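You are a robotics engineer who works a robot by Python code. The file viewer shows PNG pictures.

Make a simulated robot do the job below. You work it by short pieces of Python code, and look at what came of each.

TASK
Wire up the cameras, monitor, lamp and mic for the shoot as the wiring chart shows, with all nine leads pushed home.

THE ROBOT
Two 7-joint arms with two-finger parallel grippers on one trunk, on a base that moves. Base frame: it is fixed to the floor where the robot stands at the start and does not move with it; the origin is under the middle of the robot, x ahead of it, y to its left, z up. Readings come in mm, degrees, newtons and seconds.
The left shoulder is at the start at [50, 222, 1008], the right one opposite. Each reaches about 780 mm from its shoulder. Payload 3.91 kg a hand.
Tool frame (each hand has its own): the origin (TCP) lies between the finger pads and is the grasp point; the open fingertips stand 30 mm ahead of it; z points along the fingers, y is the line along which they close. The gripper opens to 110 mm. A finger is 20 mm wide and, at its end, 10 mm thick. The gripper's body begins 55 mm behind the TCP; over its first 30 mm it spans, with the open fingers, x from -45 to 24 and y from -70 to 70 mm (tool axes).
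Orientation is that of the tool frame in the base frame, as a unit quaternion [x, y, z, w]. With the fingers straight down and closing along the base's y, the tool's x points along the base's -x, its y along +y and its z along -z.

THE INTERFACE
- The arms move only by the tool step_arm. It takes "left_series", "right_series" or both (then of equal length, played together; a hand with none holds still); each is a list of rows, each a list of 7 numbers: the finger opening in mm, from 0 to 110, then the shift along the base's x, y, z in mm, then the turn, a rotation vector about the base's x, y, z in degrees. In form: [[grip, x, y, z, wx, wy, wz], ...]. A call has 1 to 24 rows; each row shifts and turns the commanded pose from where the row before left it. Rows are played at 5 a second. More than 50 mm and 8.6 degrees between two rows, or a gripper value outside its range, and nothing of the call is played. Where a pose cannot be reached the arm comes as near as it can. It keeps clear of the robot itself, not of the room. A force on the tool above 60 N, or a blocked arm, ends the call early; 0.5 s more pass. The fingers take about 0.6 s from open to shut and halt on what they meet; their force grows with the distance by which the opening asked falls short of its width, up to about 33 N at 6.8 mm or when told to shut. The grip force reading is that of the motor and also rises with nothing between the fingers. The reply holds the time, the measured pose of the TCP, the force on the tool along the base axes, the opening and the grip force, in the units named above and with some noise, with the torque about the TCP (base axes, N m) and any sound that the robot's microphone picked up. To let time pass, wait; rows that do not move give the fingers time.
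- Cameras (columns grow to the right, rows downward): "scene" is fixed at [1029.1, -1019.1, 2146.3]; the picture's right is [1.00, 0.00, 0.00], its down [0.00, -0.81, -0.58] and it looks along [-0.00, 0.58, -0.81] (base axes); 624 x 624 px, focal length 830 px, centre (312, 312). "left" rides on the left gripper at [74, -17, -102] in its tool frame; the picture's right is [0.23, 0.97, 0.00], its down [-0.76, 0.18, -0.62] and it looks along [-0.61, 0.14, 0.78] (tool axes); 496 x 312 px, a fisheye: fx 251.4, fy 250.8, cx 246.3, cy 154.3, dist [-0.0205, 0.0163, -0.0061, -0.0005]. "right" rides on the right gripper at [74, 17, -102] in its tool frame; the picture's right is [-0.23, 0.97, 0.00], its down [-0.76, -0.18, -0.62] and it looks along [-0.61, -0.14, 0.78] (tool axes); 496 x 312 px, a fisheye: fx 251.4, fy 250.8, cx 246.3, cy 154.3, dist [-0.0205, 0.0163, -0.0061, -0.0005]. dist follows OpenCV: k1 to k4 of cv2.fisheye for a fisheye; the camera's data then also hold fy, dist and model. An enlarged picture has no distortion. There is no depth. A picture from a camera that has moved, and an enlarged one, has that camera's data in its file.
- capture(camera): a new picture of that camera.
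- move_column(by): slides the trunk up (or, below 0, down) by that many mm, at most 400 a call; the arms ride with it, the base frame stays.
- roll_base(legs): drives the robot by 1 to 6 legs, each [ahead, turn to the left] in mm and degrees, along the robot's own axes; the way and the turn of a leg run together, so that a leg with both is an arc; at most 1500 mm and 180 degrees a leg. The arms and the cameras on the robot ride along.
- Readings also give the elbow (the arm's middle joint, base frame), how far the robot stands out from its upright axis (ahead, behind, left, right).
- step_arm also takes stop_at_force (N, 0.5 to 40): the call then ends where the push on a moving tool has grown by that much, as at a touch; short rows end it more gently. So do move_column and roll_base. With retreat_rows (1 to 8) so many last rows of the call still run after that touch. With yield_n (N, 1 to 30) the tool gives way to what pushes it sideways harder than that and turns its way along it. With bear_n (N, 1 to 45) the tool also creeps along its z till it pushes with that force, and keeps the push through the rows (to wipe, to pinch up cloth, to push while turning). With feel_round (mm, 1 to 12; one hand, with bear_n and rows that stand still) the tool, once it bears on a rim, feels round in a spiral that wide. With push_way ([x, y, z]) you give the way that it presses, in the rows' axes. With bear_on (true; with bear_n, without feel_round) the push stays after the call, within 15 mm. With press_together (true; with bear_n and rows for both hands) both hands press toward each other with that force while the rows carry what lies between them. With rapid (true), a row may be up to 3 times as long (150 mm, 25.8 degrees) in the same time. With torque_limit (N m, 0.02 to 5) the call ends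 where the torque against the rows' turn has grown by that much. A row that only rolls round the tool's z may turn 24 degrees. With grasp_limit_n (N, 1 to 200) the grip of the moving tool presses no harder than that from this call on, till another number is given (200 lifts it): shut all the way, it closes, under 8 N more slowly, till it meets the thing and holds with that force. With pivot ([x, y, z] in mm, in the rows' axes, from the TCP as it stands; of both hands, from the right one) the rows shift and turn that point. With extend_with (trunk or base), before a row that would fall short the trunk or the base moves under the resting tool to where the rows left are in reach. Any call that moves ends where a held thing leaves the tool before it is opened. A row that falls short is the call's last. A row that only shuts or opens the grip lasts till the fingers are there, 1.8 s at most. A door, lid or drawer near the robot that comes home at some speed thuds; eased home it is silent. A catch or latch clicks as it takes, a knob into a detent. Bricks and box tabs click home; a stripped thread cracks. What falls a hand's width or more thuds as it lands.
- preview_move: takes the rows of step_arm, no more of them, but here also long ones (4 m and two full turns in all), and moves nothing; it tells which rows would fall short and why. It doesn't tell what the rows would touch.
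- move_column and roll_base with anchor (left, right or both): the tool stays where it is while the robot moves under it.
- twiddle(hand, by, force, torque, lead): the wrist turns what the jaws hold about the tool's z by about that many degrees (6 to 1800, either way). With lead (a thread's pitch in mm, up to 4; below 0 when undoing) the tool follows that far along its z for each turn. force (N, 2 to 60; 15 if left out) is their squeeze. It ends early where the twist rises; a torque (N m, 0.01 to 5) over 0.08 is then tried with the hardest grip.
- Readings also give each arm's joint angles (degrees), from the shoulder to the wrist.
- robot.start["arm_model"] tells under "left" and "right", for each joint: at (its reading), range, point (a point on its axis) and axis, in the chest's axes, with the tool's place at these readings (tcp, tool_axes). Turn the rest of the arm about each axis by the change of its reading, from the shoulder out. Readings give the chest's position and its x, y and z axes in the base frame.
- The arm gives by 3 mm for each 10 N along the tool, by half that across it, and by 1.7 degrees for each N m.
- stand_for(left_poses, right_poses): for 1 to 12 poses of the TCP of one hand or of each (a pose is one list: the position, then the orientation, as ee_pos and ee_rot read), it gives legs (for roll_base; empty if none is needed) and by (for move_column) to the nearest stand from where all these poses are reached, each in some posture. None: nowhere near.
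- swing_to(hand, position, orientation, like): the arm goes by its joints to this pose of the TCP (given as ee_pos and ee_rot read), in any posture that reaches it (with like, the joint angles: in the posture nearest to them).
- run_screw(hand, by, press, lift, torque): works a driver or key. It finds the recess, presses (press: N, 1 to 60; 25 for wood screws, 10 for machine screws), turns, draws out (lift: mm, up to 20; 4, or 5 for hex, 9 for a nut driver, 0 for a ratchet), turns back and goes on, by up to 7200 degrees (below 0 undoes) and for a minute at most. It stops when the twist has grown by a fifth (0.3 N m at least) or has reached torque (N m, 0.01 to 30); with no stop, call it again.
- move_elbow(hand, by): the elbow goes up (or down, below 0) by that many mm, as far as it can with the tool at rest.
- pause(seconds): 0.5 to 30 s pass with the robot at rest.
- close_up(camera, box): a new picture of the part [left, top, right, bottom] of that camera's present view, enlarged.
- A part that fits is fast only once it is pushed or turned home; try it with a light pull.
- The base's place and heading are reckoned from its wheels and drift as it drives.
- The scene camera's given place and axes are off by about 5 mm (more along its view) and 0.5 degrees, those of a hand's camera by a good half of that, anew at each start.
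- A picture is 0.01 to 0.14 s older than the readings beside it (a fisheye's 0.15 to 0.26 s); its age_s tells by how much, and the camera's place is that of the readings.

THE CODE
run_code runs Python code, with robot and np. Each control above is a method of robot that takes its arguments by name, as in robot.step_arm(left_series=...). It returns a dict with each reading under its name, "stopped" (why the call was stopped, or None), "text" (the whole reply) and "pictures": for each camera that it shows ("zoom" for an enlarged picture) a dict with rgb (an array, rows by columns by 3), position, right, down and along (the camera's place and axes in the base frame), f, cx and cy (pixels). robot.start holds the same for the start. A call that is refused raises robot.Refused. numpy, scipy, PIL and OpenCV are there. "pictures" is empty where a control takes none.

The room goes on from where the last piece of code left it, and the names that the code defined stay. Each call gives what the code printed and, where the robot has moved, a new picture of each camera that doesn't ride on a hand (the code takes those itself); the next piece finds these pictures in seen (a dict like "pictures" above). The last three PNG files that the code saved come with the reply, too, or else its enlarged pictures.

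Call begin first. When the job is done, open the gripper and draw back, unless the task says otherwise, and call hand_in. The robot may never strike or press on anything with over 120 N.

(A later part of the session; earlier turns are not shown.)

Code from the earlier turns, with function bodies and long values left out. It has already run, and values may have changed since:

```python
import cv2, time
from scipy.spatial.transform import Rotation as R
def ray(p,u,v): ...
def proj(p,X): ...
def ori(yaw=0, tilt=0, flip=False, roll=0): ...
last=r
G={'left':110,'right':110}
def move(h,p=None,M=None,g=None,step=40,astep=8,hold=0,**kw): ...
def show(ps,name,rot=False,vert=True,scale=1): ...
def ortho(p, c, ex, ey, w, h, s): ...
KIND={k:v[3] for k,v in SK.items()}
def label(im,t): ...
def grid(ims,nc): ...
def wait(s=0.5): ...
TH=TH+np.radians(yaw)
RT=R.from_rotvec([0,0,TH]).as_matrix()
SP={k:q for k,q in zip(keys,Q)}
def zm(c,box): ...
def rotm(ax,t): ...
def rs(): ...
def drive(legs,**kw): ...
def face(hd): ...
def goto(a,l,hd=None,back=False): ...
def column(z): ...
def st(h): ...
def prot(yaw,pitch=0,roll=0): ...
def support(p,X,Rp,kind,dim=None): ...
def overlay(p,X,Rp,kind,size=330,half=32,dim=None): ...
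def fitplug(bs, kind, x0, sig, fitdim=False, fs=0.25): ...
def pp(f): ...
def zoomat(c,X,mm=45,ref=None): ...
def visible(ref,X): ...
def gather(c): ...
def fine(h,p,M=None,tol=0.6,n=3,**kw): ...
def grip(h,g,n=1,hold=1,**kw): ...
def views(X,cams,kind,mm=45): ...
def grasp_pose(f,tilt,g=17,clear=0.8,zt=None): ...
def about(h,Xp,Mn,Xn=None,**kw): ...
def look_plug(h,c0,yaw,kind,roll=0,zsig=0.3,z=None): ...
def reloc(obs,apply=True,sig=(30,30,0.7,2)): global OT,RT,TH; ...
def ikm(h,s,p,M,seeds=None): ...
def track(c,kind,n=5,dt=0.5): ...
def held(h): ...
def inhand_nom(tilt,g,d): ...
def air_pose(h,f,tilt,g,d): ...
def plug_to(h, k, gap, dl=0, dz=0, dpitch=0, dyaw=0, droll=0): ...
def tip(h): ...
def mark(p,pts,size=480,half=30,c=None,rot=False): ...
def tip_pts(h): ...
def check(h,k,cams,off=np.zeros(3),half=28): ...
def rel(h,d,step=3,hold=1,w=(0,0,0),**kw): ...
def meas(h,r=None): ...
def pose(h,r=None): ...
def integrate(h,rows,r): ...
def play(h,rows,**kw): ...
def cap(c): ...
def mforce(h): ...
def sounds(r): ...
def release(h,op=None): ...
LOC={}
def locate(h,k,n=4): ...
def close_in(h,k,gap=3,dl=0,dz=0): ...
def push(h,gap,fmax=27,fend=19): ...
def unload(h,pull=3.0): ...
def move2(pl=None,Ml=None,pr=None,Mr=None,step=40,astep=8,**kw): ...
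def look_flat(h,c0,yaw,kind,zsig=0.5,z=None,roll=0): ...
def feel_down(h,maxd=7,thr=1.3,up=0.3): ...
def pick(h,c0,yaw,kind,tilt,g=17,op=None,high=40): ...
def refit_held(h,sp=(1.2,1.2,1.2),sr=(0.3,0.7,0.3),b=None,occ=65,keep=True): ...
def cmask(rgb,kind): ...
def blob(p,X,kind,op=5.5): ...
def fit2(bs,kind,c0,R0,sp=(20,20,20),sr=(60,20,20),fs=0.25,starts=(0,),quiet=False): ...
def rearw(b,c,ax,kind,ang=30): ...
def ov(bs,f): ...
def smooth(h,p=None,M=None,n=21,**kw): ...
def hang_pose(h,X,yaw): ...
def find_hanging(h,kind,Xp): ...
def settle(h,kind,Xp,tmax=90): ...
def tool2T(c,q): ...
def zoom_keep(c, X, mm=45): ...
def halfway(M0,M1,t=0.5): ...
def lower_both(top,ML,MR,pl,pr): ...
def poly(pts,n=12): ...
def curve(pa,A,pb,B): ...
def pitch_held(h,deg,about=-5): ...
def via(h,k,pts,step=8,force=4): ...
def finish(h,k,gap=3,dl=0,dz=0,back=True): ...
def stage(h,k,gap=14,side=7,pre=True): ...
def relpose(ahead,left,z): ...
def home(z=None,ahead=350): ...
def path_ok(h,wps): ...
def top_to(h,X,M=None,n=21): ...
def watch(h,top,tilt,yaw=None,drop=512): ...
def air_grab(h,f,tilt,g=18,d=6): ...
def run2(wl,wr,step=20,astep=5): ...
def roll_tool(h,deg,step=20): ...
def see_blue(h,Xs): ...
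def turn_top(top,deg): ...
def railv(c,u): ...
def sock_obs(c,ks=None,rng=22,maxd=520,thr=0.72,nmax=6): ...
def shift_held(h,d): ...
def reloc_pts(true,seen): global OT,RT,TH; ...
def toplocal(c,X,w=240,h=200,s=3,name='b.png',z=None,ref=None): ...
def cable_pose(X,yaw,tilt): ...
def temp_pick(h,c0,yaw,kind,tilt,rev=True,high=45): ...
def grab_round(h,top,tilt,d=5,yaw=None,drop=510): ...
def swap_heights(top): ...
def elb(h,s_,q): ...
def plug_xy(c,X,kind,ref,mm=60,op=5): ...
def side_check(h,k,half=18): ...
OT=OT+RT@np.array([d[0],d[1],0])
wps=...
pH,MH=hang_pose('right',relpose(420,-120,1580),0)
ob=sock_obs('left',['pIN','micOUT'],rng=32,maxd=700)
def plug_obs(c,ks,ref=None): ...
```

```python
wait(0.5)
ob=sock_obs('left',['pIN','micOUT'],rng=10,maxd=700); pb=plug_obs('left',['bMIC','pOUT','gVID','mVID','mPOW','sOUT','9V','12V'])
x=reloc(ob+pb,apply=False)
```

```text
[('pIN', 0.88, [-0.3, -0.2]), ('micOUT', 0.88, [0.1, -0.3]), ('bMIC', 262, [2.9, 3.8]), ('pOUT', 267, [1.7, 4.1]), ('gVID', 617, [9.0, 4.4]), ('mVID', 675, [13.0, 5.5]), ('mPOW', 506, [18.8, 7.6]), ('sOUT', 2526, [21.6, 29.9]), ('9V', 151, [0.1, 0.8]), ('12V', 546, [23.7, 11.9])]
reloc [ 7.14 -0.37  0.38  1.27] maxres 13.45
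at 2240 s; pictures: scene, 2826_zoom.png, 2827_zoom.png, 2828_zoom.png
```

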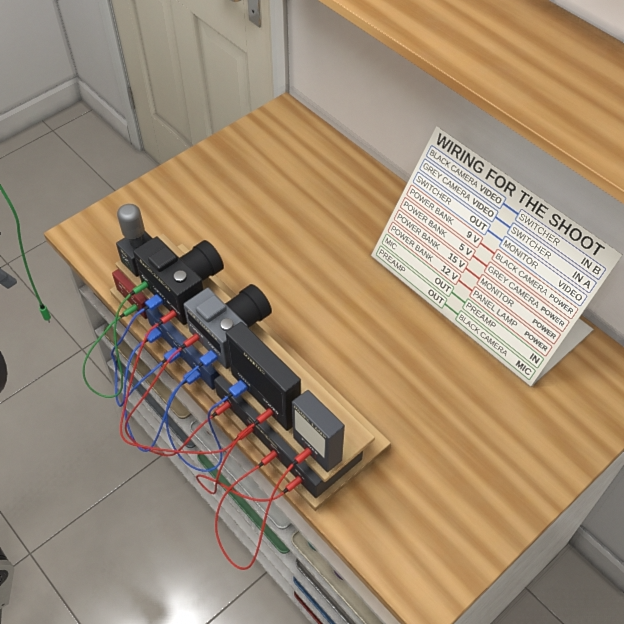

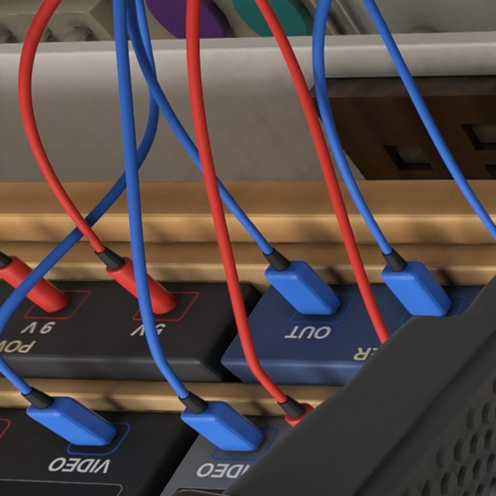

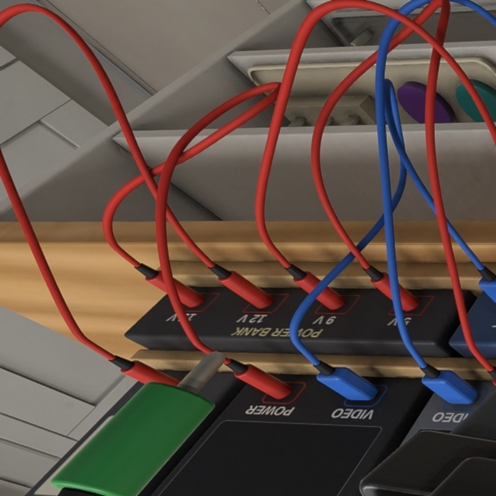

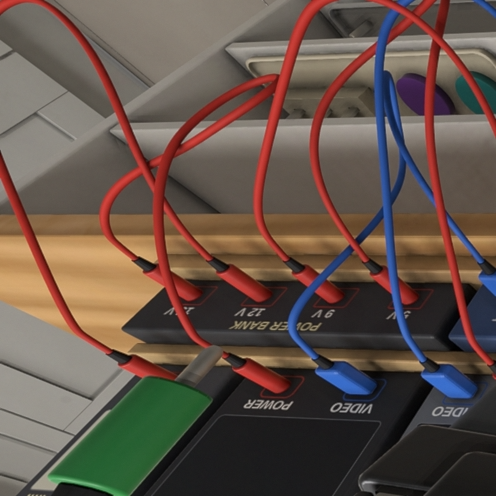

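```python
good=[o for o in pb if o[0] not in('sOUT','9V')]
x=reloc(good,apply=False)
th=np.radians(x[3]); piv=SP['pIN']*[1,1,0]; t=piv-rotm([0,0,1],th)@piv
OT=OT+RT@t; TH+=th; RT=R.from_rotvec([0,0,TH]).as_matrix(); print(rs())
move('left',relpose(370,170,1130),ori(0,10),step=25)
Xp=held('right')[0]+[0,0,-510]; yaw=-100
Mg=ori(yaw,62,flip=True); u=np.array([np.cos(np.radians(yaw)),np.sin(np.radians(yaw)),0]); pg=Xp-62*u+[0,0,55]; mid=Xp-150*u+[0,0,55]
if path_ok('left',[(mid,Mg),(pg,Mg)]):
    ok,ims=grab_round('left','right',28); print(ok); show([grid(ims,3)],'a.png')
```

```text
[('bMIC', 262, [2.9, 3.8]), ('pOUT', 267, [1.7, 4.1]), ('gVID', 617, [9.0, 4.4]), ('mVID', 675, [13.0, 5.5]), ('mPOW', 506, [18.8, 7.6]), ('12V', 546, [23.7, 11.9])]
reloc [ 7.83 -0.29  0.32  1.05] maxres 0.72
[-578.63  280.36   -1.98]
every row is in reach
every row is in reach
left p [-152.53  204.31 1126.88] z [-0.153, -0.87, -0.469] y [-0.985, 0.174, 0.0] F [ 0.   0.  -0.1] gap 109.8 gf 0.2 q [90, 32, -89, 97, -45, 43, -53] el [-252, 627, 1213] stop None
2 0.0; 
fit c [-166.96  149.49 1067.86] ax [-0.002, -0.01, -1.0] wide  rms 0.07 med 0.05
every row is in reach
fit c [-166.16  149.14 1067.46] ax [-0.002, -0.015, -1.0] wide  rms 0.07 med 0.04
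fit c [-164.76  148.49 1067.9 ] ax [-0.002, -0.012, -1.0] wide  rms 0.08 med 0.05
left p [-161.58  170.55 1083.33] z [-0.159, -0.875, -0.458] y [-0.984, 0.178, 0.0] F [ 0.13 -1.41 -0.1 ] gap 10.5 gf 29.5 q [87, 27, -93, 96, -47, 36, -54] el [-242, 605, 1191] stop None
fit c [-3.38 -0.86 27.02] ax [-0.882, -0.001, 0.471] wide  rms 0.29 med 0.06
left in hand X [-15.89  -0.8   33.45] -> [-15.75  -0.87  33.63] tilt 28.1
True
at 2261 s; pictures: scene, a.png
```

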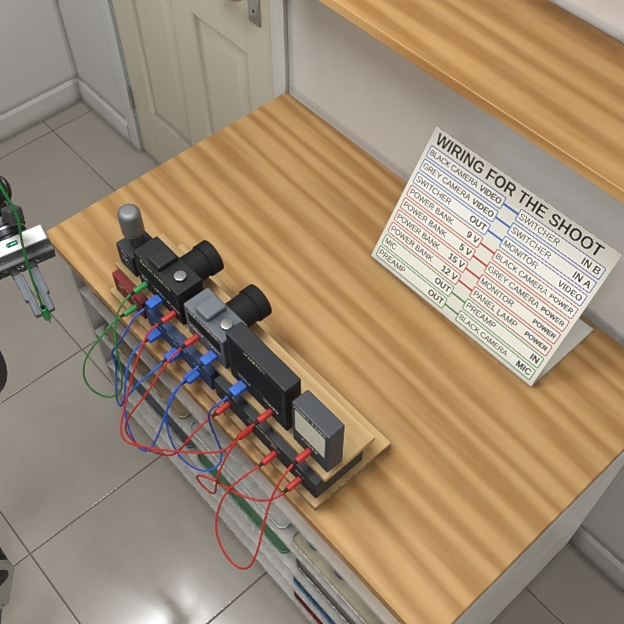

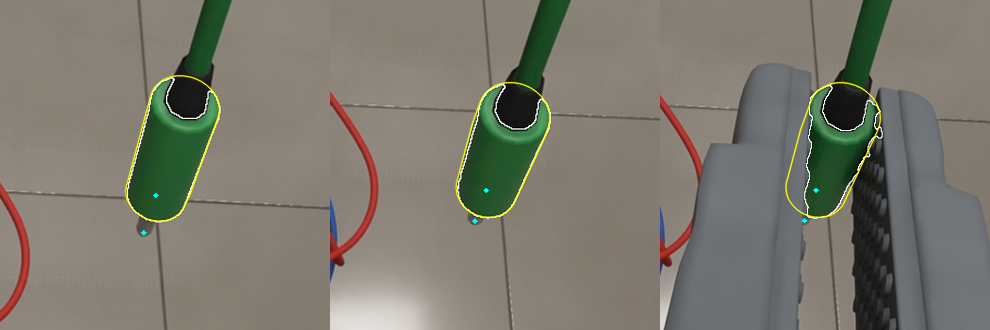

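```python
lower_both('right',ori(-20,28),ori(0,14),np.array([-200,440,1080.]),np.array([-200,210,1070.]))
wait(1); f1=refit_held('left'); f2=refit_held('right')
drive([[40,0]]); column(1140)
move2([-115,470,1010],ori(-42,28),[-130,275,1010],ori(0,14),step=20,astep=5); wait(1.0)
ob=sock_obs('left',['pIN','micOUT'],rng=14,maxd=600)+sock_obs('right',['pIN','micOUT'],rng=14,maxd=560)
x=reloc(ob,apply=len(ob)>=2,sig=(8,8,0.7,0.02)); print(rs()); st('left'); st('right')
Sx=stage('right','pIN',side=11); move('left',[-105,460,995],ori(-43,28),step=15)
rel('right',LOC['pIN']+[-5,0,0]-tip('right'),step=3,hold=1,stop_at_force=4); wait(0.7)
ims,z,z2=side_check('right','pIN',half=16); show(ims+[z['rgb'][::-1,::-1]],'a.png',vert=False); st('right')
show(ov([f1['b']],f1)+ov([f2['b']],f2),'b.png',vert=False)
```

```text
left p [-200.  440. 1080.] z [0.441, -0.161, -0.883] y [0.342, 0.94, 0.0] F [-0.13 -0.15 -0.2 ] gap 10.4 gf 29.0 q [113, 62, -105, 140, -104, 71, -117] el [-367, 748, 1268] stop None
right p [-199.6   208.42 1070.4 ] z [0.243, 0.007, -0.97] y [-0.006, 1.0, 0.006] F [-0.1   1.13 -0.4 ] gap 10.7 gf 32.6 q [97, 28, -88, 119, 83, -91, 89] el [-274, -79, 1245] stop None
fit c [-3.8  -1.26 27.02] ax [-0.881, -0.001, 0.473] wide  rms 0.15 med 0.03
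left in hand X [-15.75  -0.87  33.63] -> [-16.16  -1.28  33.65] tilt 28.2
fit c [-2.7 -1.5 28.2] ax [-0.969, -0.0, 0.246] wide  rms 0.17 med 0.03
right in hand X [-16.19  -1.28  31.54] -> [-16.3   -1.5   31.65] tilt 14.2
drive None [-535.41  275.79   -1.98] [410.0, 293.0, 538.0, 401.0]
column None 1136.3 [-380.0, 102.0]
[('pIN', 0.89, [-0.5, 1.6]), ('micOUT', 0.91, [-0.9, 1.4])]
reloc [ 1.39 -2.37  0.38 -0.  ] maxres 0.17
[-536.58  278.11   -1.98]
left p [-116.42  472.23 1010.31] z [0.348, -0.313, -0.884] y [0.668, 0.744, -0.001] F [ 0.04  0.36 -0.8 ] gap 10.4 gf 28.7 q [110, 69, -104, 126, -90, 63, -162] el [-354, 765, 1174] stop None
right p [-132.49  277.75 1009.65] z [0.243, 0.004, -0.97] y [0.001, 1.0, 0.004] F [ 0.03 -0.28 -0.8 ] gap 10.7 gf 32.8 q [98, 14, -87, 104, 84, -92, 87] el [-207, -7, 1176] stop None
right p [-45.28 271.87 882.78] z [0.246, 0.0, -0.969] y [-0.0, 1.0, 0.0] F [ 0.28 -0.76  0.3 ] gap 10.7 gf 33.3 q [86, 10, -98, 82, 73, -77, 73] el [-201, 9, 1111] stop None
[('pIN', 0.88, [2.0, 0.1])]
reloc [ 0.12  1.95 -0.01 -0.  ] maxres 0.01
target seen [-0.    0.01  0.  ]
tip - socket [-11.74   8.99  -0.8 ]
socket in side view [-0.15 -2.53 -2.43] 0.86
tip - socket [-5.  0.  0.]
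right p [-36.13 263.02 882.77] z [0.246, -0.005, -0.969] y [0.002, 1.0, -0.004] F [0.69 0.2  0.  ] gap 10.7 gf 32.8 q [86, 11, -98, 82, 73, -76, 72] el [-204, 3, 1112] stop None
at 2283 s; pictures: scene, a.png, b.png
```

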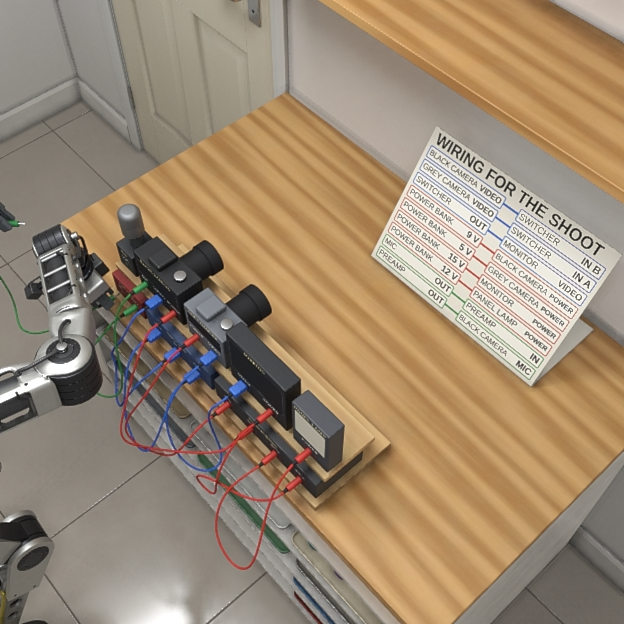

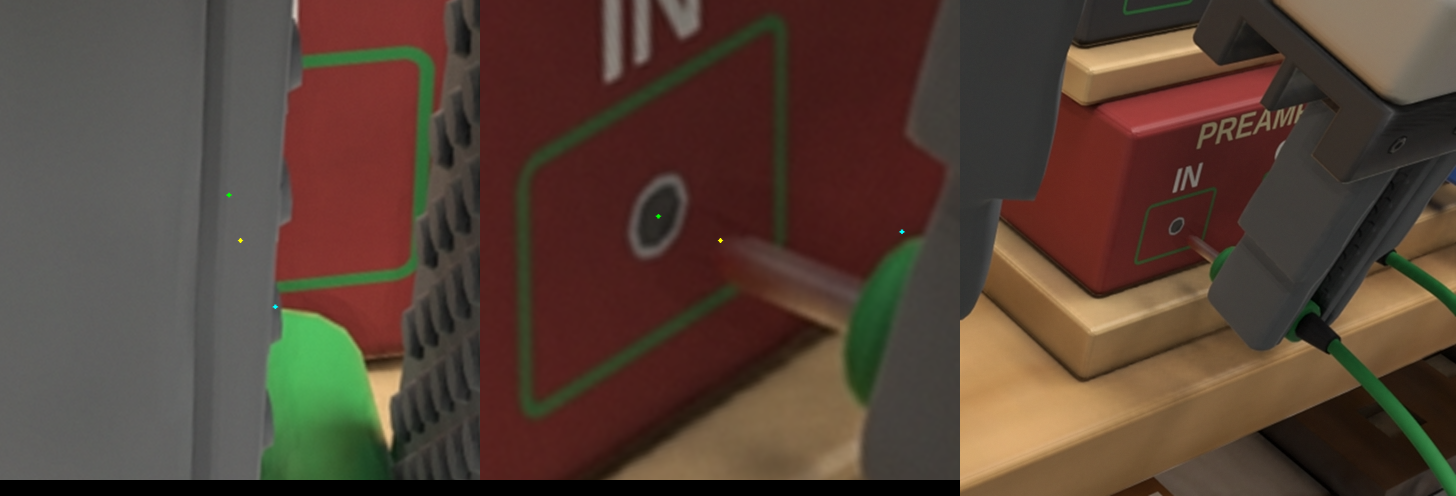

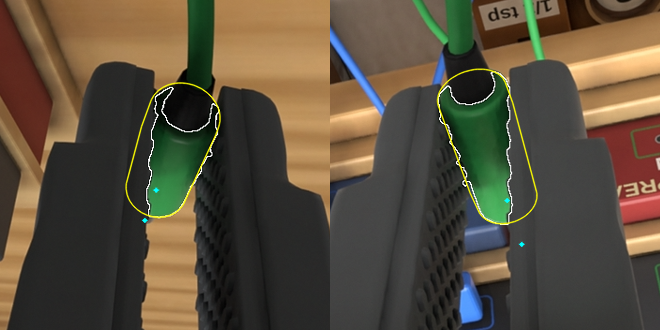

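```python
res=finish('right','pIN',dl=-0.6,dz=0.55); print(res); st('right')
if res=='home':
    rel('right',[-20,0,50],step=12,hold=0); wait(0.6)
ims=[]
for c in('left','right'):
    ref=cap(c); ims.append(zoomat(c,SP['pIN']+[-15,-10,10],60,ref))
show(ims,'a.png',rot=True,vert=False)
```

```text
home -1.5:0,0,-0 0.2:1,0,-0 1.5:0,0,0 2.8:-1,0,1 3.8:-2,1,0 4.9:-4,0,-1 6.8:-3,-1,-0 7.9:-4,0,0 8.7:-6,-1,0 10.0:-7,-0,1 10.7:-10,-1,1 12.9:-7,-0,0 14.6:-7,-0,0*heard: snap 14.9:-10,-1,1 15.5:-12,-1,1 15.9:-15,-2,1 16.0:-18,-3,1 16.3:-21,-3,3 lat [-0.14  0.  ]
unload [ 2.63  1.56 -0.51] after 4
released [-0.81  1.06  0.  ] []
home
right p [-25.6  262.36 901.04] z [0.246, -0.005, -0.969] y [0.002, 1.0, -0.004] F [-0.81  1.06  0.  ] gap 20.6 gf 0.0 q [87, 11, -96, 80, 75, -78, 69] el [-203, 8, 1121] stop None
at 2307 s; pictures: scene, a.png
```

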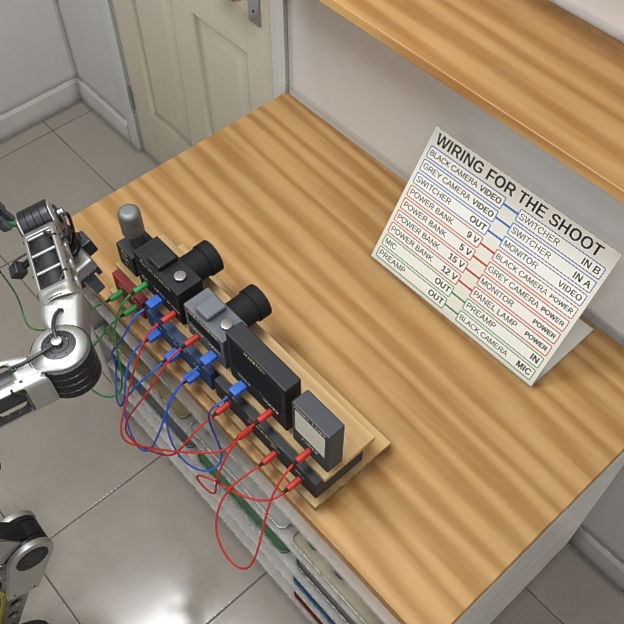

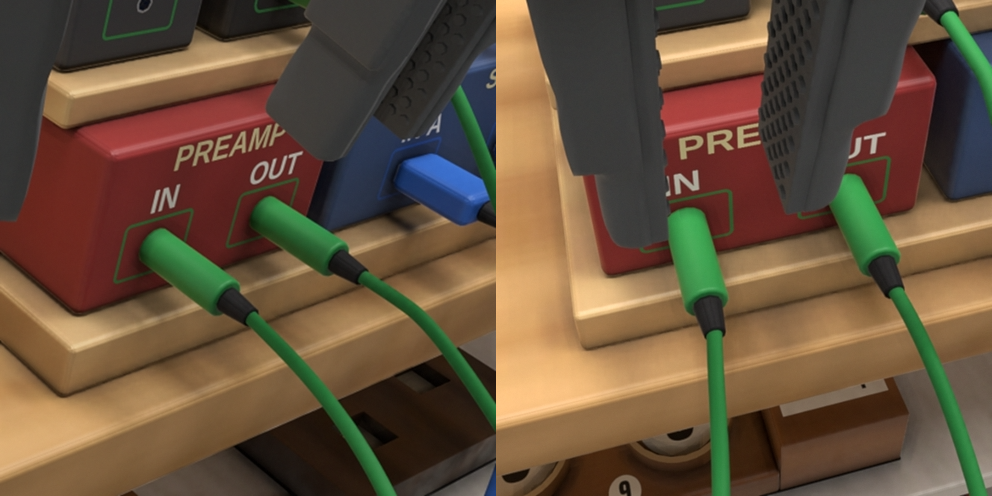

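```python
move('right',[-100,250,1030],ori(3,16),step=15,astep=5)
move('right',[-105,55,1035],ori(43,28),step=25,astep=5,g=110); st('right')
move('left',[-115,300,1000],ori(-5,28),step=20,astep=5); wait(0.6); f1=refit_held('left')
Sx=stage('left','micOUT',gap=15,side=10)
rel('left',LOC['micOUT']+[-5,0,0]-tip('left'),step=3,hold=1,stop_at_force=4); wait(0.7)
ims,z,z2=side_check('left','micOUT',half=16); show(ims+[z['rgb'][::-1,::-1]],'a.png',vert=False)
```

```text
right p [-105.   55. 1035.] z [0.343, 0.32, -0.883] y [-0.682, 0.731, 0.0] F [-0.17  0.27 -0.9 ] gap 110.0 gf 0.1 q [92, 65, -79, 117, 93, -73, 8] el [-366, -212, 1145] stop None
fit c [-3.84 -1.32 27.14] ax [-0.88, -0.001, 0.474] wide  rms 0.59 med 0.06
left in hand X [-16.16  -1.28  33.65] -> [-16.19  -1.34  33.79] tilt 28.3
left p [-28.04 249.69 945.09] z [0.474, 0.001, -0.88] y [-0.001, 1.0, -0.0] F [0.13 0.15 0.4 ] gap 10.5 gf 28.9 q [100, 10, -107, 91, -110, 72, -92] el [-189, 521, 1184] stop None
[('micOUT', 0.78, [1.6, 1.1])]
reloc [ 0.65  1.74  0.78 -0.03] maxres 0.02
target seen [0.   0.   0.02]
tip - socket [-16.28 -12.39   0.67]
socket in side view [-0.77  2.2  -2.54] 0.91
tip - socket [-5. -0.  0.]
at 2321 s; pictures: scene, a.png
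```

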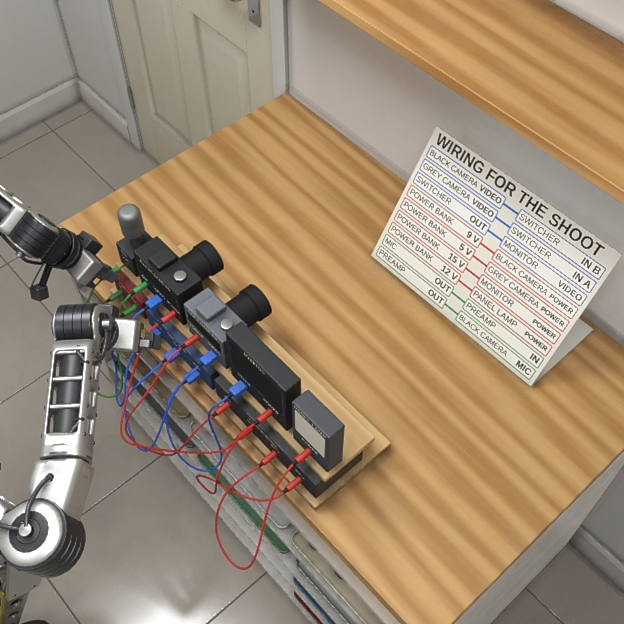

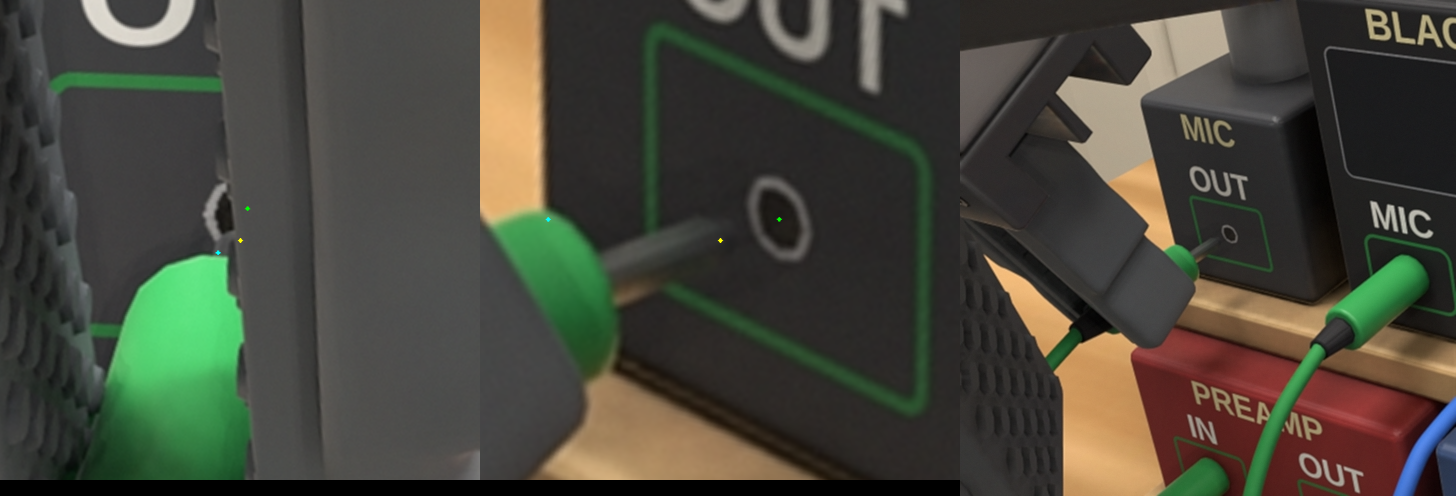

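```python
shift_held('left',[0.8,0,0])
res=finish('left','micOUT',dl=0.2,dz=-0.2); print(res); st('left')
if res=='home':
    rel('left',[-25,0,45],step=15,hold=0); wait(0.6)
ims=[]
for c in('left','right'):
    ref=cap(c); ims.append(zoomat(c,SP['micOUT']+[-20,-15,-20],70,ref))
show(ims,'a.png',rot=True,vert=False)
```

```text
home -1.5:0,-0,-0 0.0:0,-0,-0 1.7:1,-0,-0 2.7:-1,-0,-0 3.9:-2,0,0 5.1:-3,-1,-0 6.9:-2,-1,-1 7.8:-4,-0,0 8.9:-6,0,2 10.0:-7,-0,0 11.2:-8,-0,0 12.9:-7,0,-0*heard: snap 13.9:-8,1,2 14.6:-10,1,1 15.1:-12,1,2 15.9:-14,1,2 16.4:-16,2,3 16.9:-18,3,3 17.5:-20,3,1 lat [0.2  0.48]
unload [ 2.27 -1.51 -0.79] after 5
released [0.46 0.4  0.6 ] []
home
left p [-12.29 261.33 961.98] z [0.474, -0.0, -0.88] y [-0.002, 1.0, -0.002] F [0.46 0.4  0.6 ] gap 21.5 gf 0.0 q [101, 12, -106, 88, -108, 72, -96] el [-194, 531, 1189] stop None
at 2347 s; pictures: scene, a.png
```

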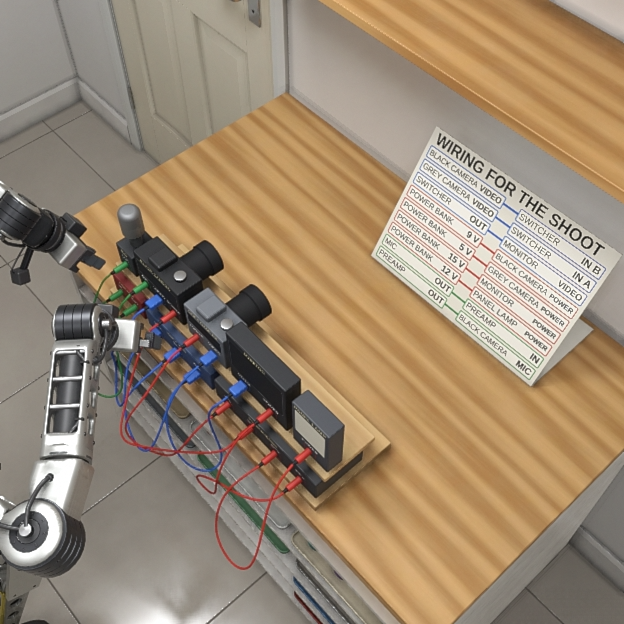

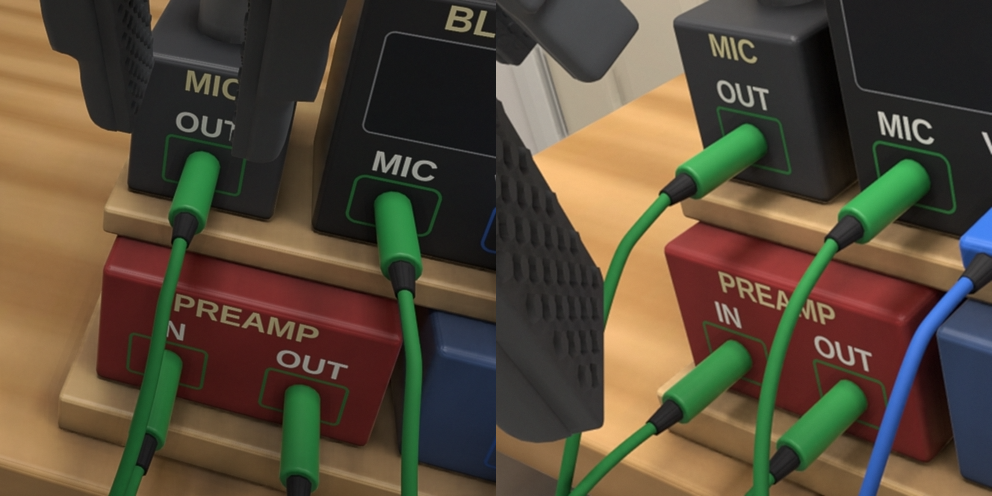

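```python
move('left',[-150,470,1120],ori(0,12),step=25,g=110)
move('right',[-140,120,1090],ori(60,5),step=25,astep=7)
Mv=ori(180,-8)
wps=[([-130,150,1090],ori(120,0)),([-110,190,1080],Mv),([-62,200,1050],Mv),([-62,30,1050],Mv),([-62,-130,1050],Mv)]
TOP={}
def top_shots(keys):
    wait(0.7); ref=cap('right'); print('cam',ref['position'])
    for k in keys:
        z=zoomat('right',SP[k]+[-10,0,0],25,ref)
        TOP[k]=label(np.ascontiguousarray(ortho(z,SP[k]+[-12,0,0],[0,-1,0],[-1,0,0],44,56,5.5)),k)
if path_ok('right',wps):
    for p_,M_ in wps[:3]: move('right',p_,M_,step=20,astep=7)
    st('right'); top_shots(['pIN','pOUT','INA','micOUT','bMIC','bVID'])
    move('right',*wps[3],step=20); top_shots(['INB','sOUT','bPOW','gPOW','gVID'])
    move('right',*wps[4],step=20); top_shots(['5V','9V','12V','15V','mVID','mPOW','lPOW']); st('right')
    up=['micOUT','bMIC','bVID','bPOW','gPOW','gVID','mVID','mPOW','lPOW']; lo=['pIN','pOUT','INA','INB','sOUT','5V','9V','12V','15V']
    show([grid([TOP[k] for k in up],5)],'a.png'); show([grid([TOP[k] for k in lo],5)],'b.png')
```

```text
every row is in reach
right p [ -62.  200. 1050.] z [0.139, -0.0, -0.99] y [-0.0, -1.0, -0.0] F [-0.23  0.97 -0.3 ] gap 110.0 gf 0.0 q [100, 22, -85, 88, 92, -96, -116] el [-223, -50, 1190] stop None
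cam [  -2.12  182.41 1161.37]
cam [  -6.09   12.02 1161.28]
cam [  -5.82 -150.18 1161.45]
right p [ -62.26 -131.19 1049.92] z [0.145, 0.004, -0.989] y [0.001, -1.0, -0.004] F [-1.17 -0.46 -0.6 ] gap 110.0 gf 0.1 q [98, 63, -83, 85, 90, -97, -161] el [-358, -209, 1162] stop None
at 2363 s; pictures: scene, a.png, b.png
```

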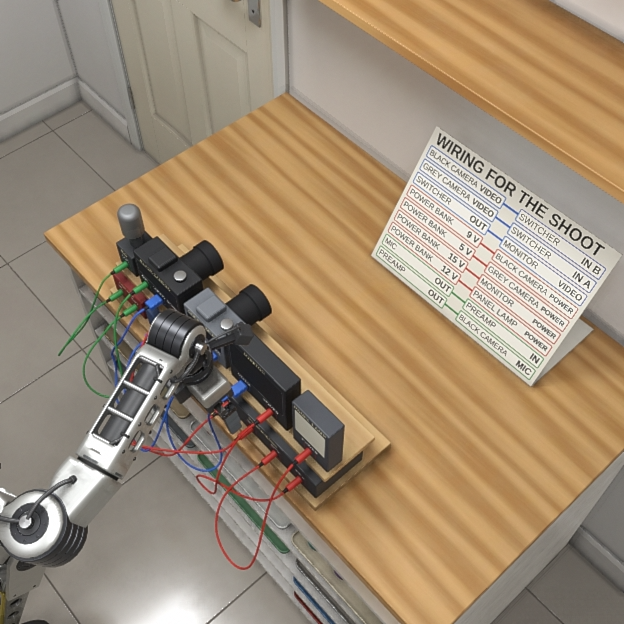

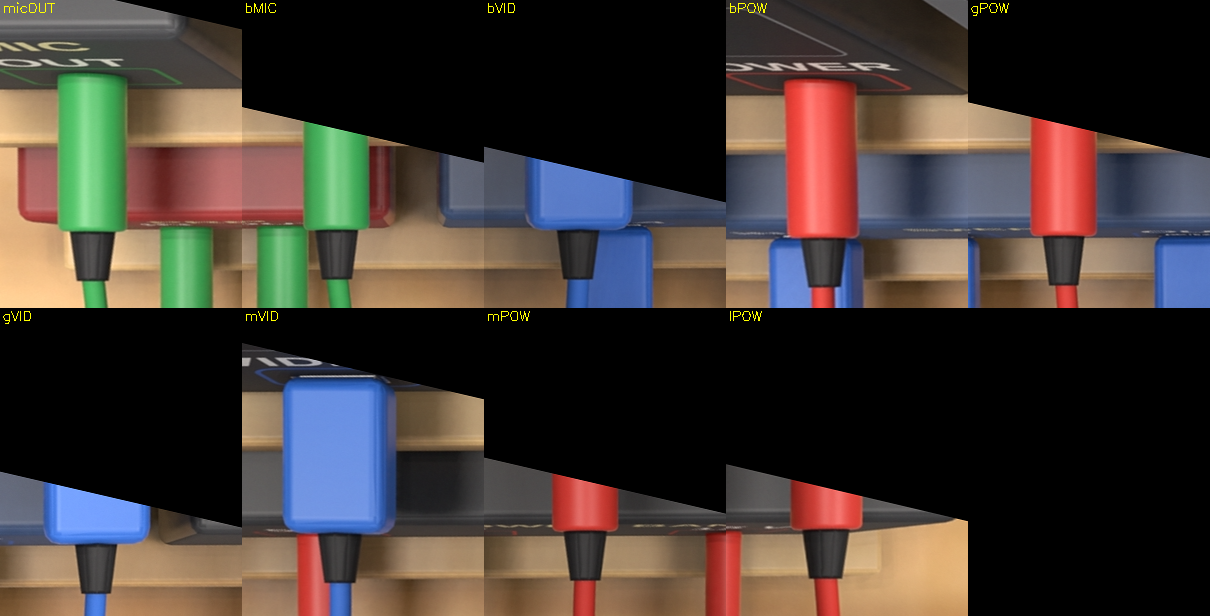

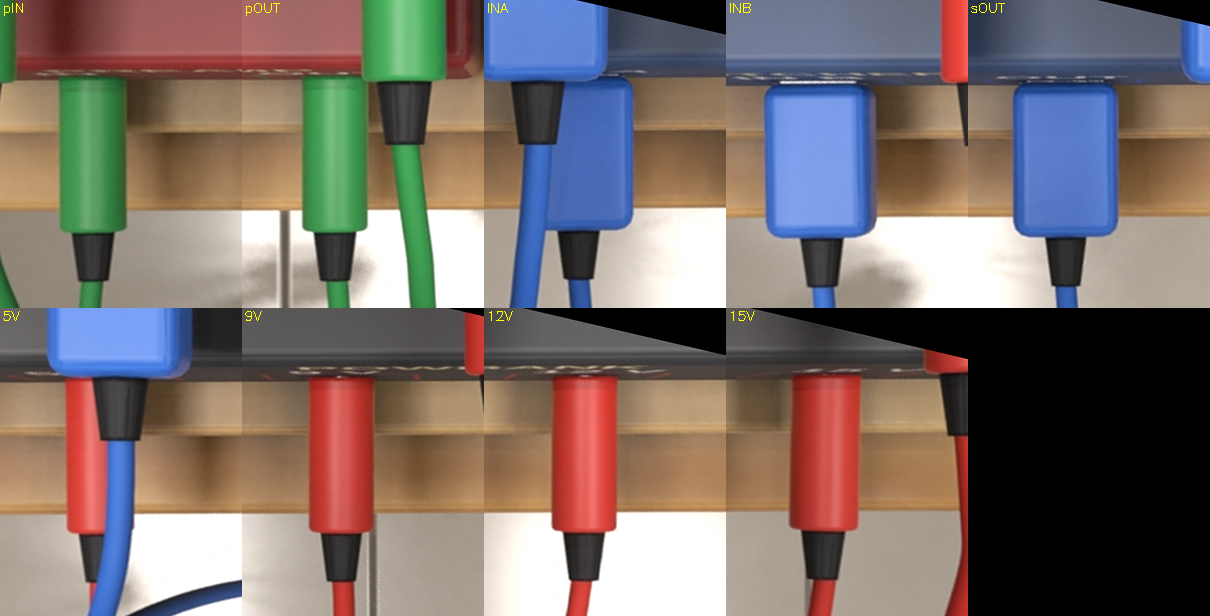

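```python
Mv=ori(180,-24)
wps=[([-25,-110,1095],Mv),([-25,50,1095],Mv),([-25,200,1095],Mv)]
if path_ok('right',wps):
    move('right',*wps[0],step=15,astep=5); top_shots(['mVID','mPOW','lPOW'])
    move('right',*wps[1],step=20); top_shots(['bPOW','gPOW','gVID'])
    move('right',*wps[2],step=20); top_shots(['micOUT','bMIC','bVID']); st('right')
    show([grid([TOP[k] for k in up],5)],'a.png')
show([zm('scene',[360,115,624,390])],'b.png')
```

```text
every row is in reach
cam [  -1.27 -130.18 1218.41]
cam [  -0.1    32.5  1217.03]
cam [   0.19  181.33 1218.51]
right p [ -24.15  200.35 1095.9 ] z [0.406, 0.003, -0.914] y [0.0, -1.0, -0.003] F [ 0.42  0.82 -0.2 ] gap 110.0 gf 0.0 q [103, 23, -83, 90, 80, -92, -115] el [-222, -50, 1205] stop None
at 2370 s; pictures: scene, a.png, b.png
```

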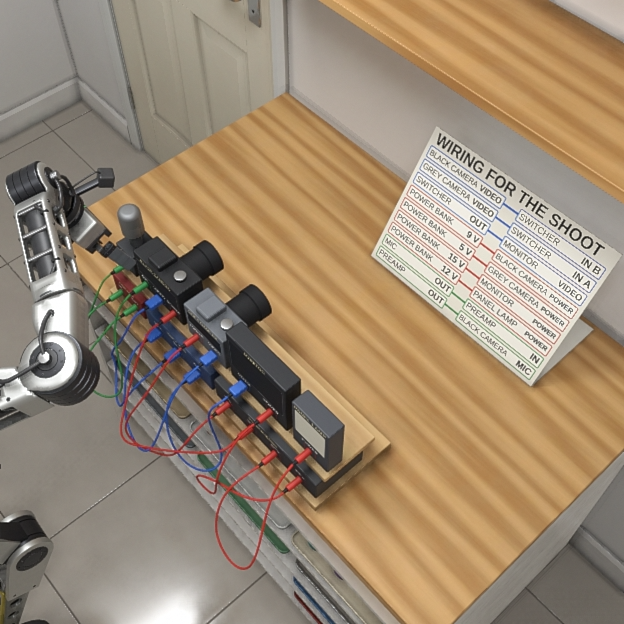

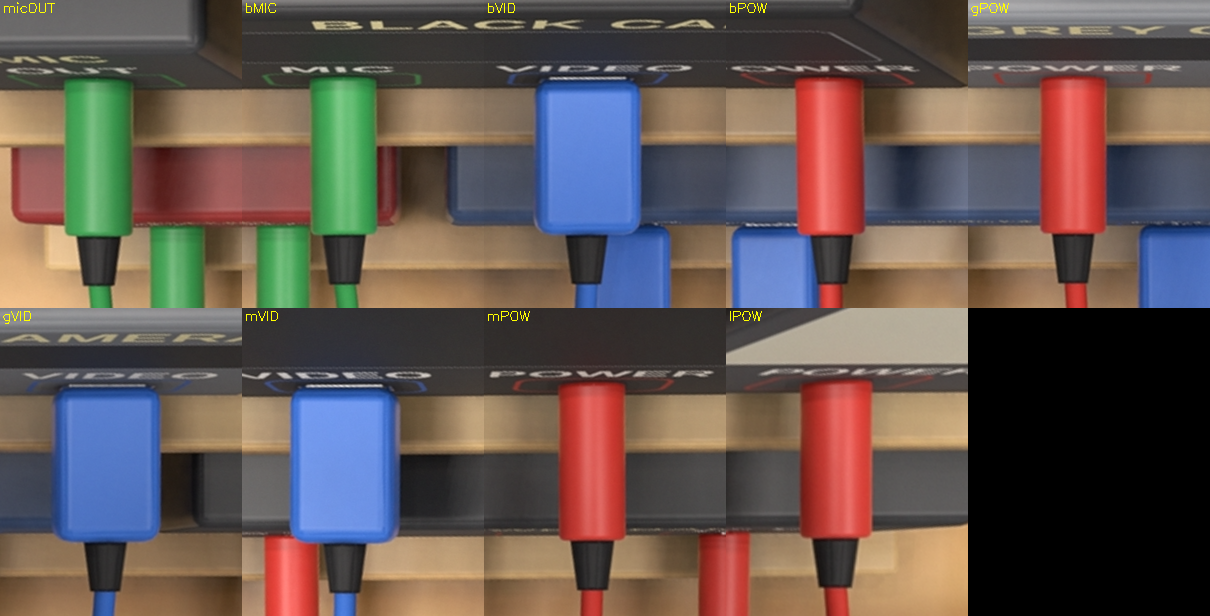

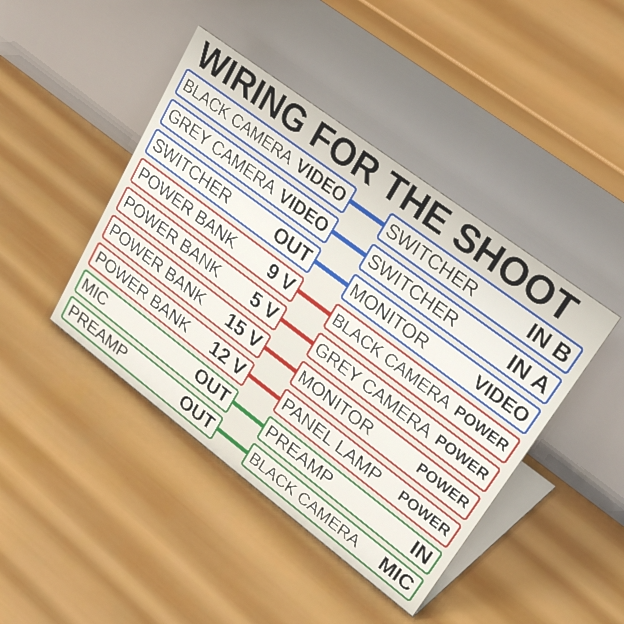

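```python
move('right',[-130,160,1120],ori(180,-5),step=20)
move('right',[-150,120,1120],ori(90,0),step=25,astep=7); move('right',[-160,90,1120],ori(10,10),step=25,astep=7)
drive([[-110,0]]); G['left']=110; G['right']=110
move2(relpose(360,170,1130),ori(0,10),[-260,0,1090],ori(0,15),step=25,astep=6); wait(1.5)
ref=cap('right'); z1=zm('right',[40,0,290,200]); z2=zm('right',[200,0,450,200])
show([z2,z1],'a.png',rot=True,vert=False,scale=1.5)
home(1130,ahead=330); wait(2); st('left'); st('right')
show([zm('scene',[40,190,420,580])],'b.png',scale=1.5)
```

```text
drive None [-650.03  281.28   -2.08] [422.0, 293.0, 514.0, 496.0]
left p [-315.08  442.01 1129.4 ] z [0.178, -0.008, -0.984] y [0.032, 0.999, -0.002] F [ 0.9   0.29 -0.6 ] gap 110.1 gf 0.0 q [125, 51, -89, 125, -66, 98, -104] el [-420, 716, 1254] stop None
right p [-326.96  100.07 1130.  ] z [0.174, -0.006, -0.985] y [0.036, 0.999, 0.0] F [-1.02 -0.45  0.4 ] gap 110.0 gf 0.1 q [131, 50, -96, 124, 116, -94, 74] el [-457, -163, 1273] stop None
at 2387 s; pictures: scene, a.png, b.png
```

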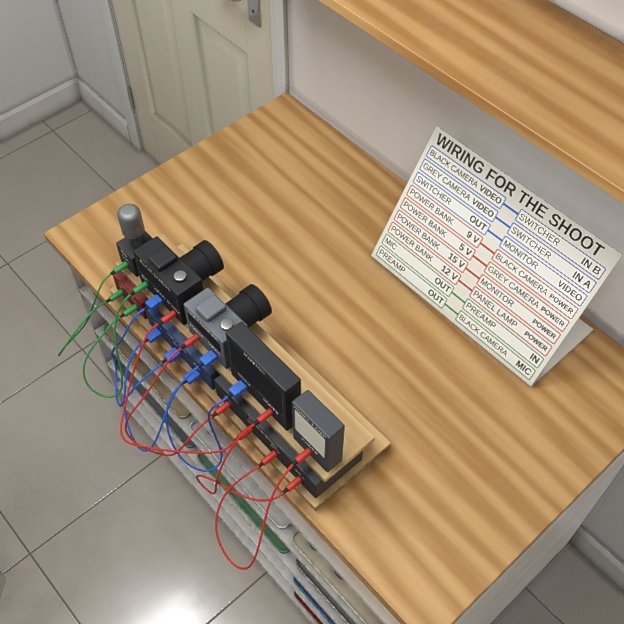

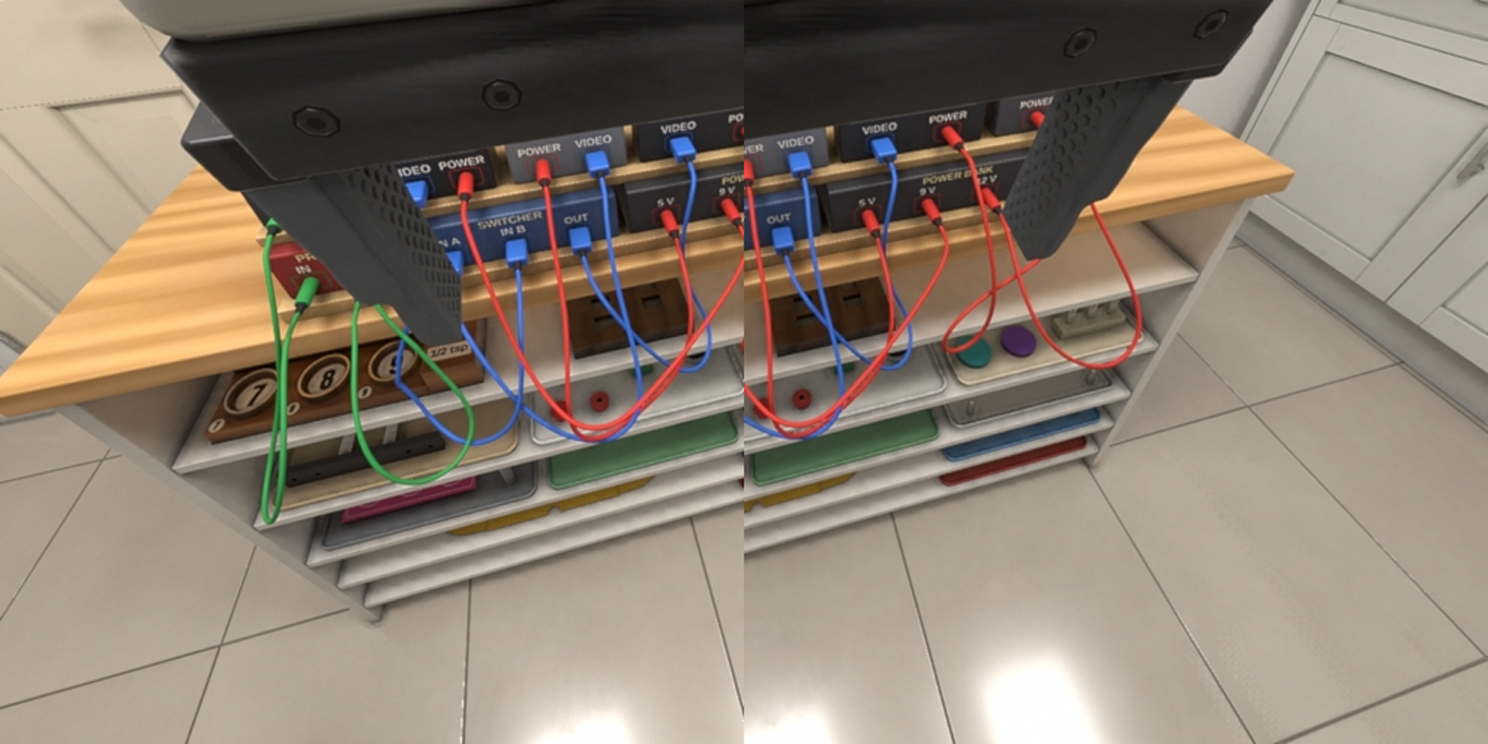

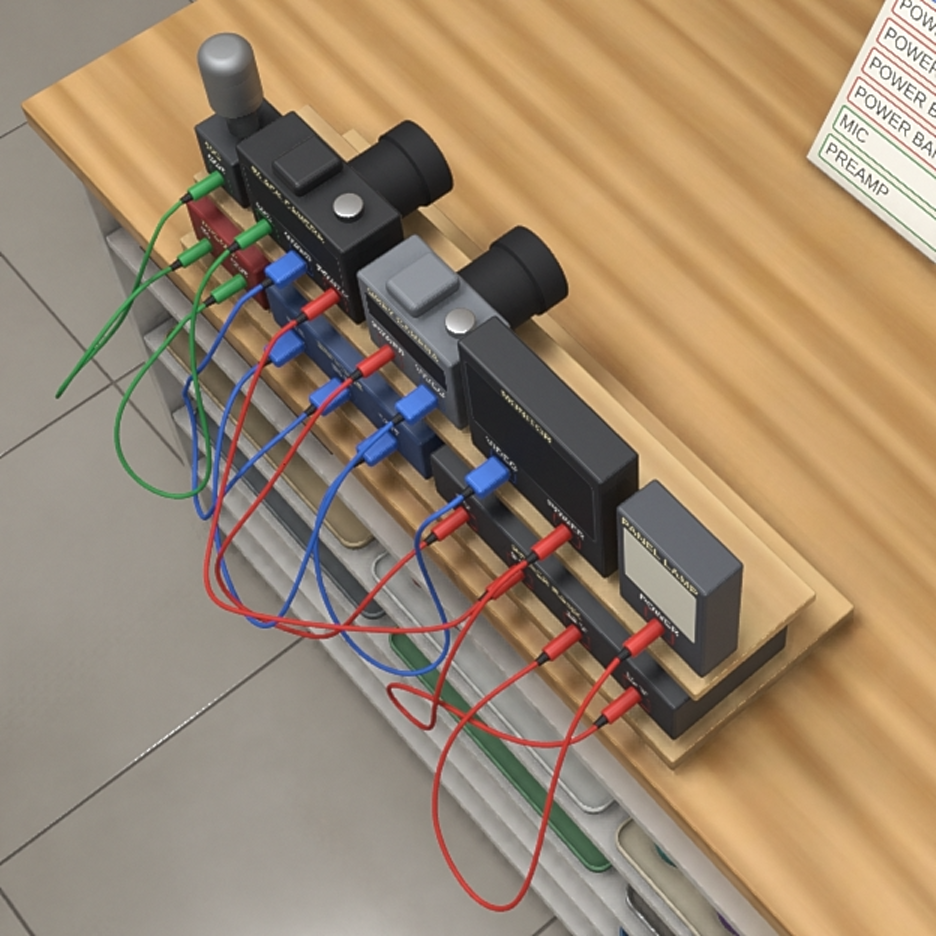

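Request:
hand_in()

```text
Handed in.
```

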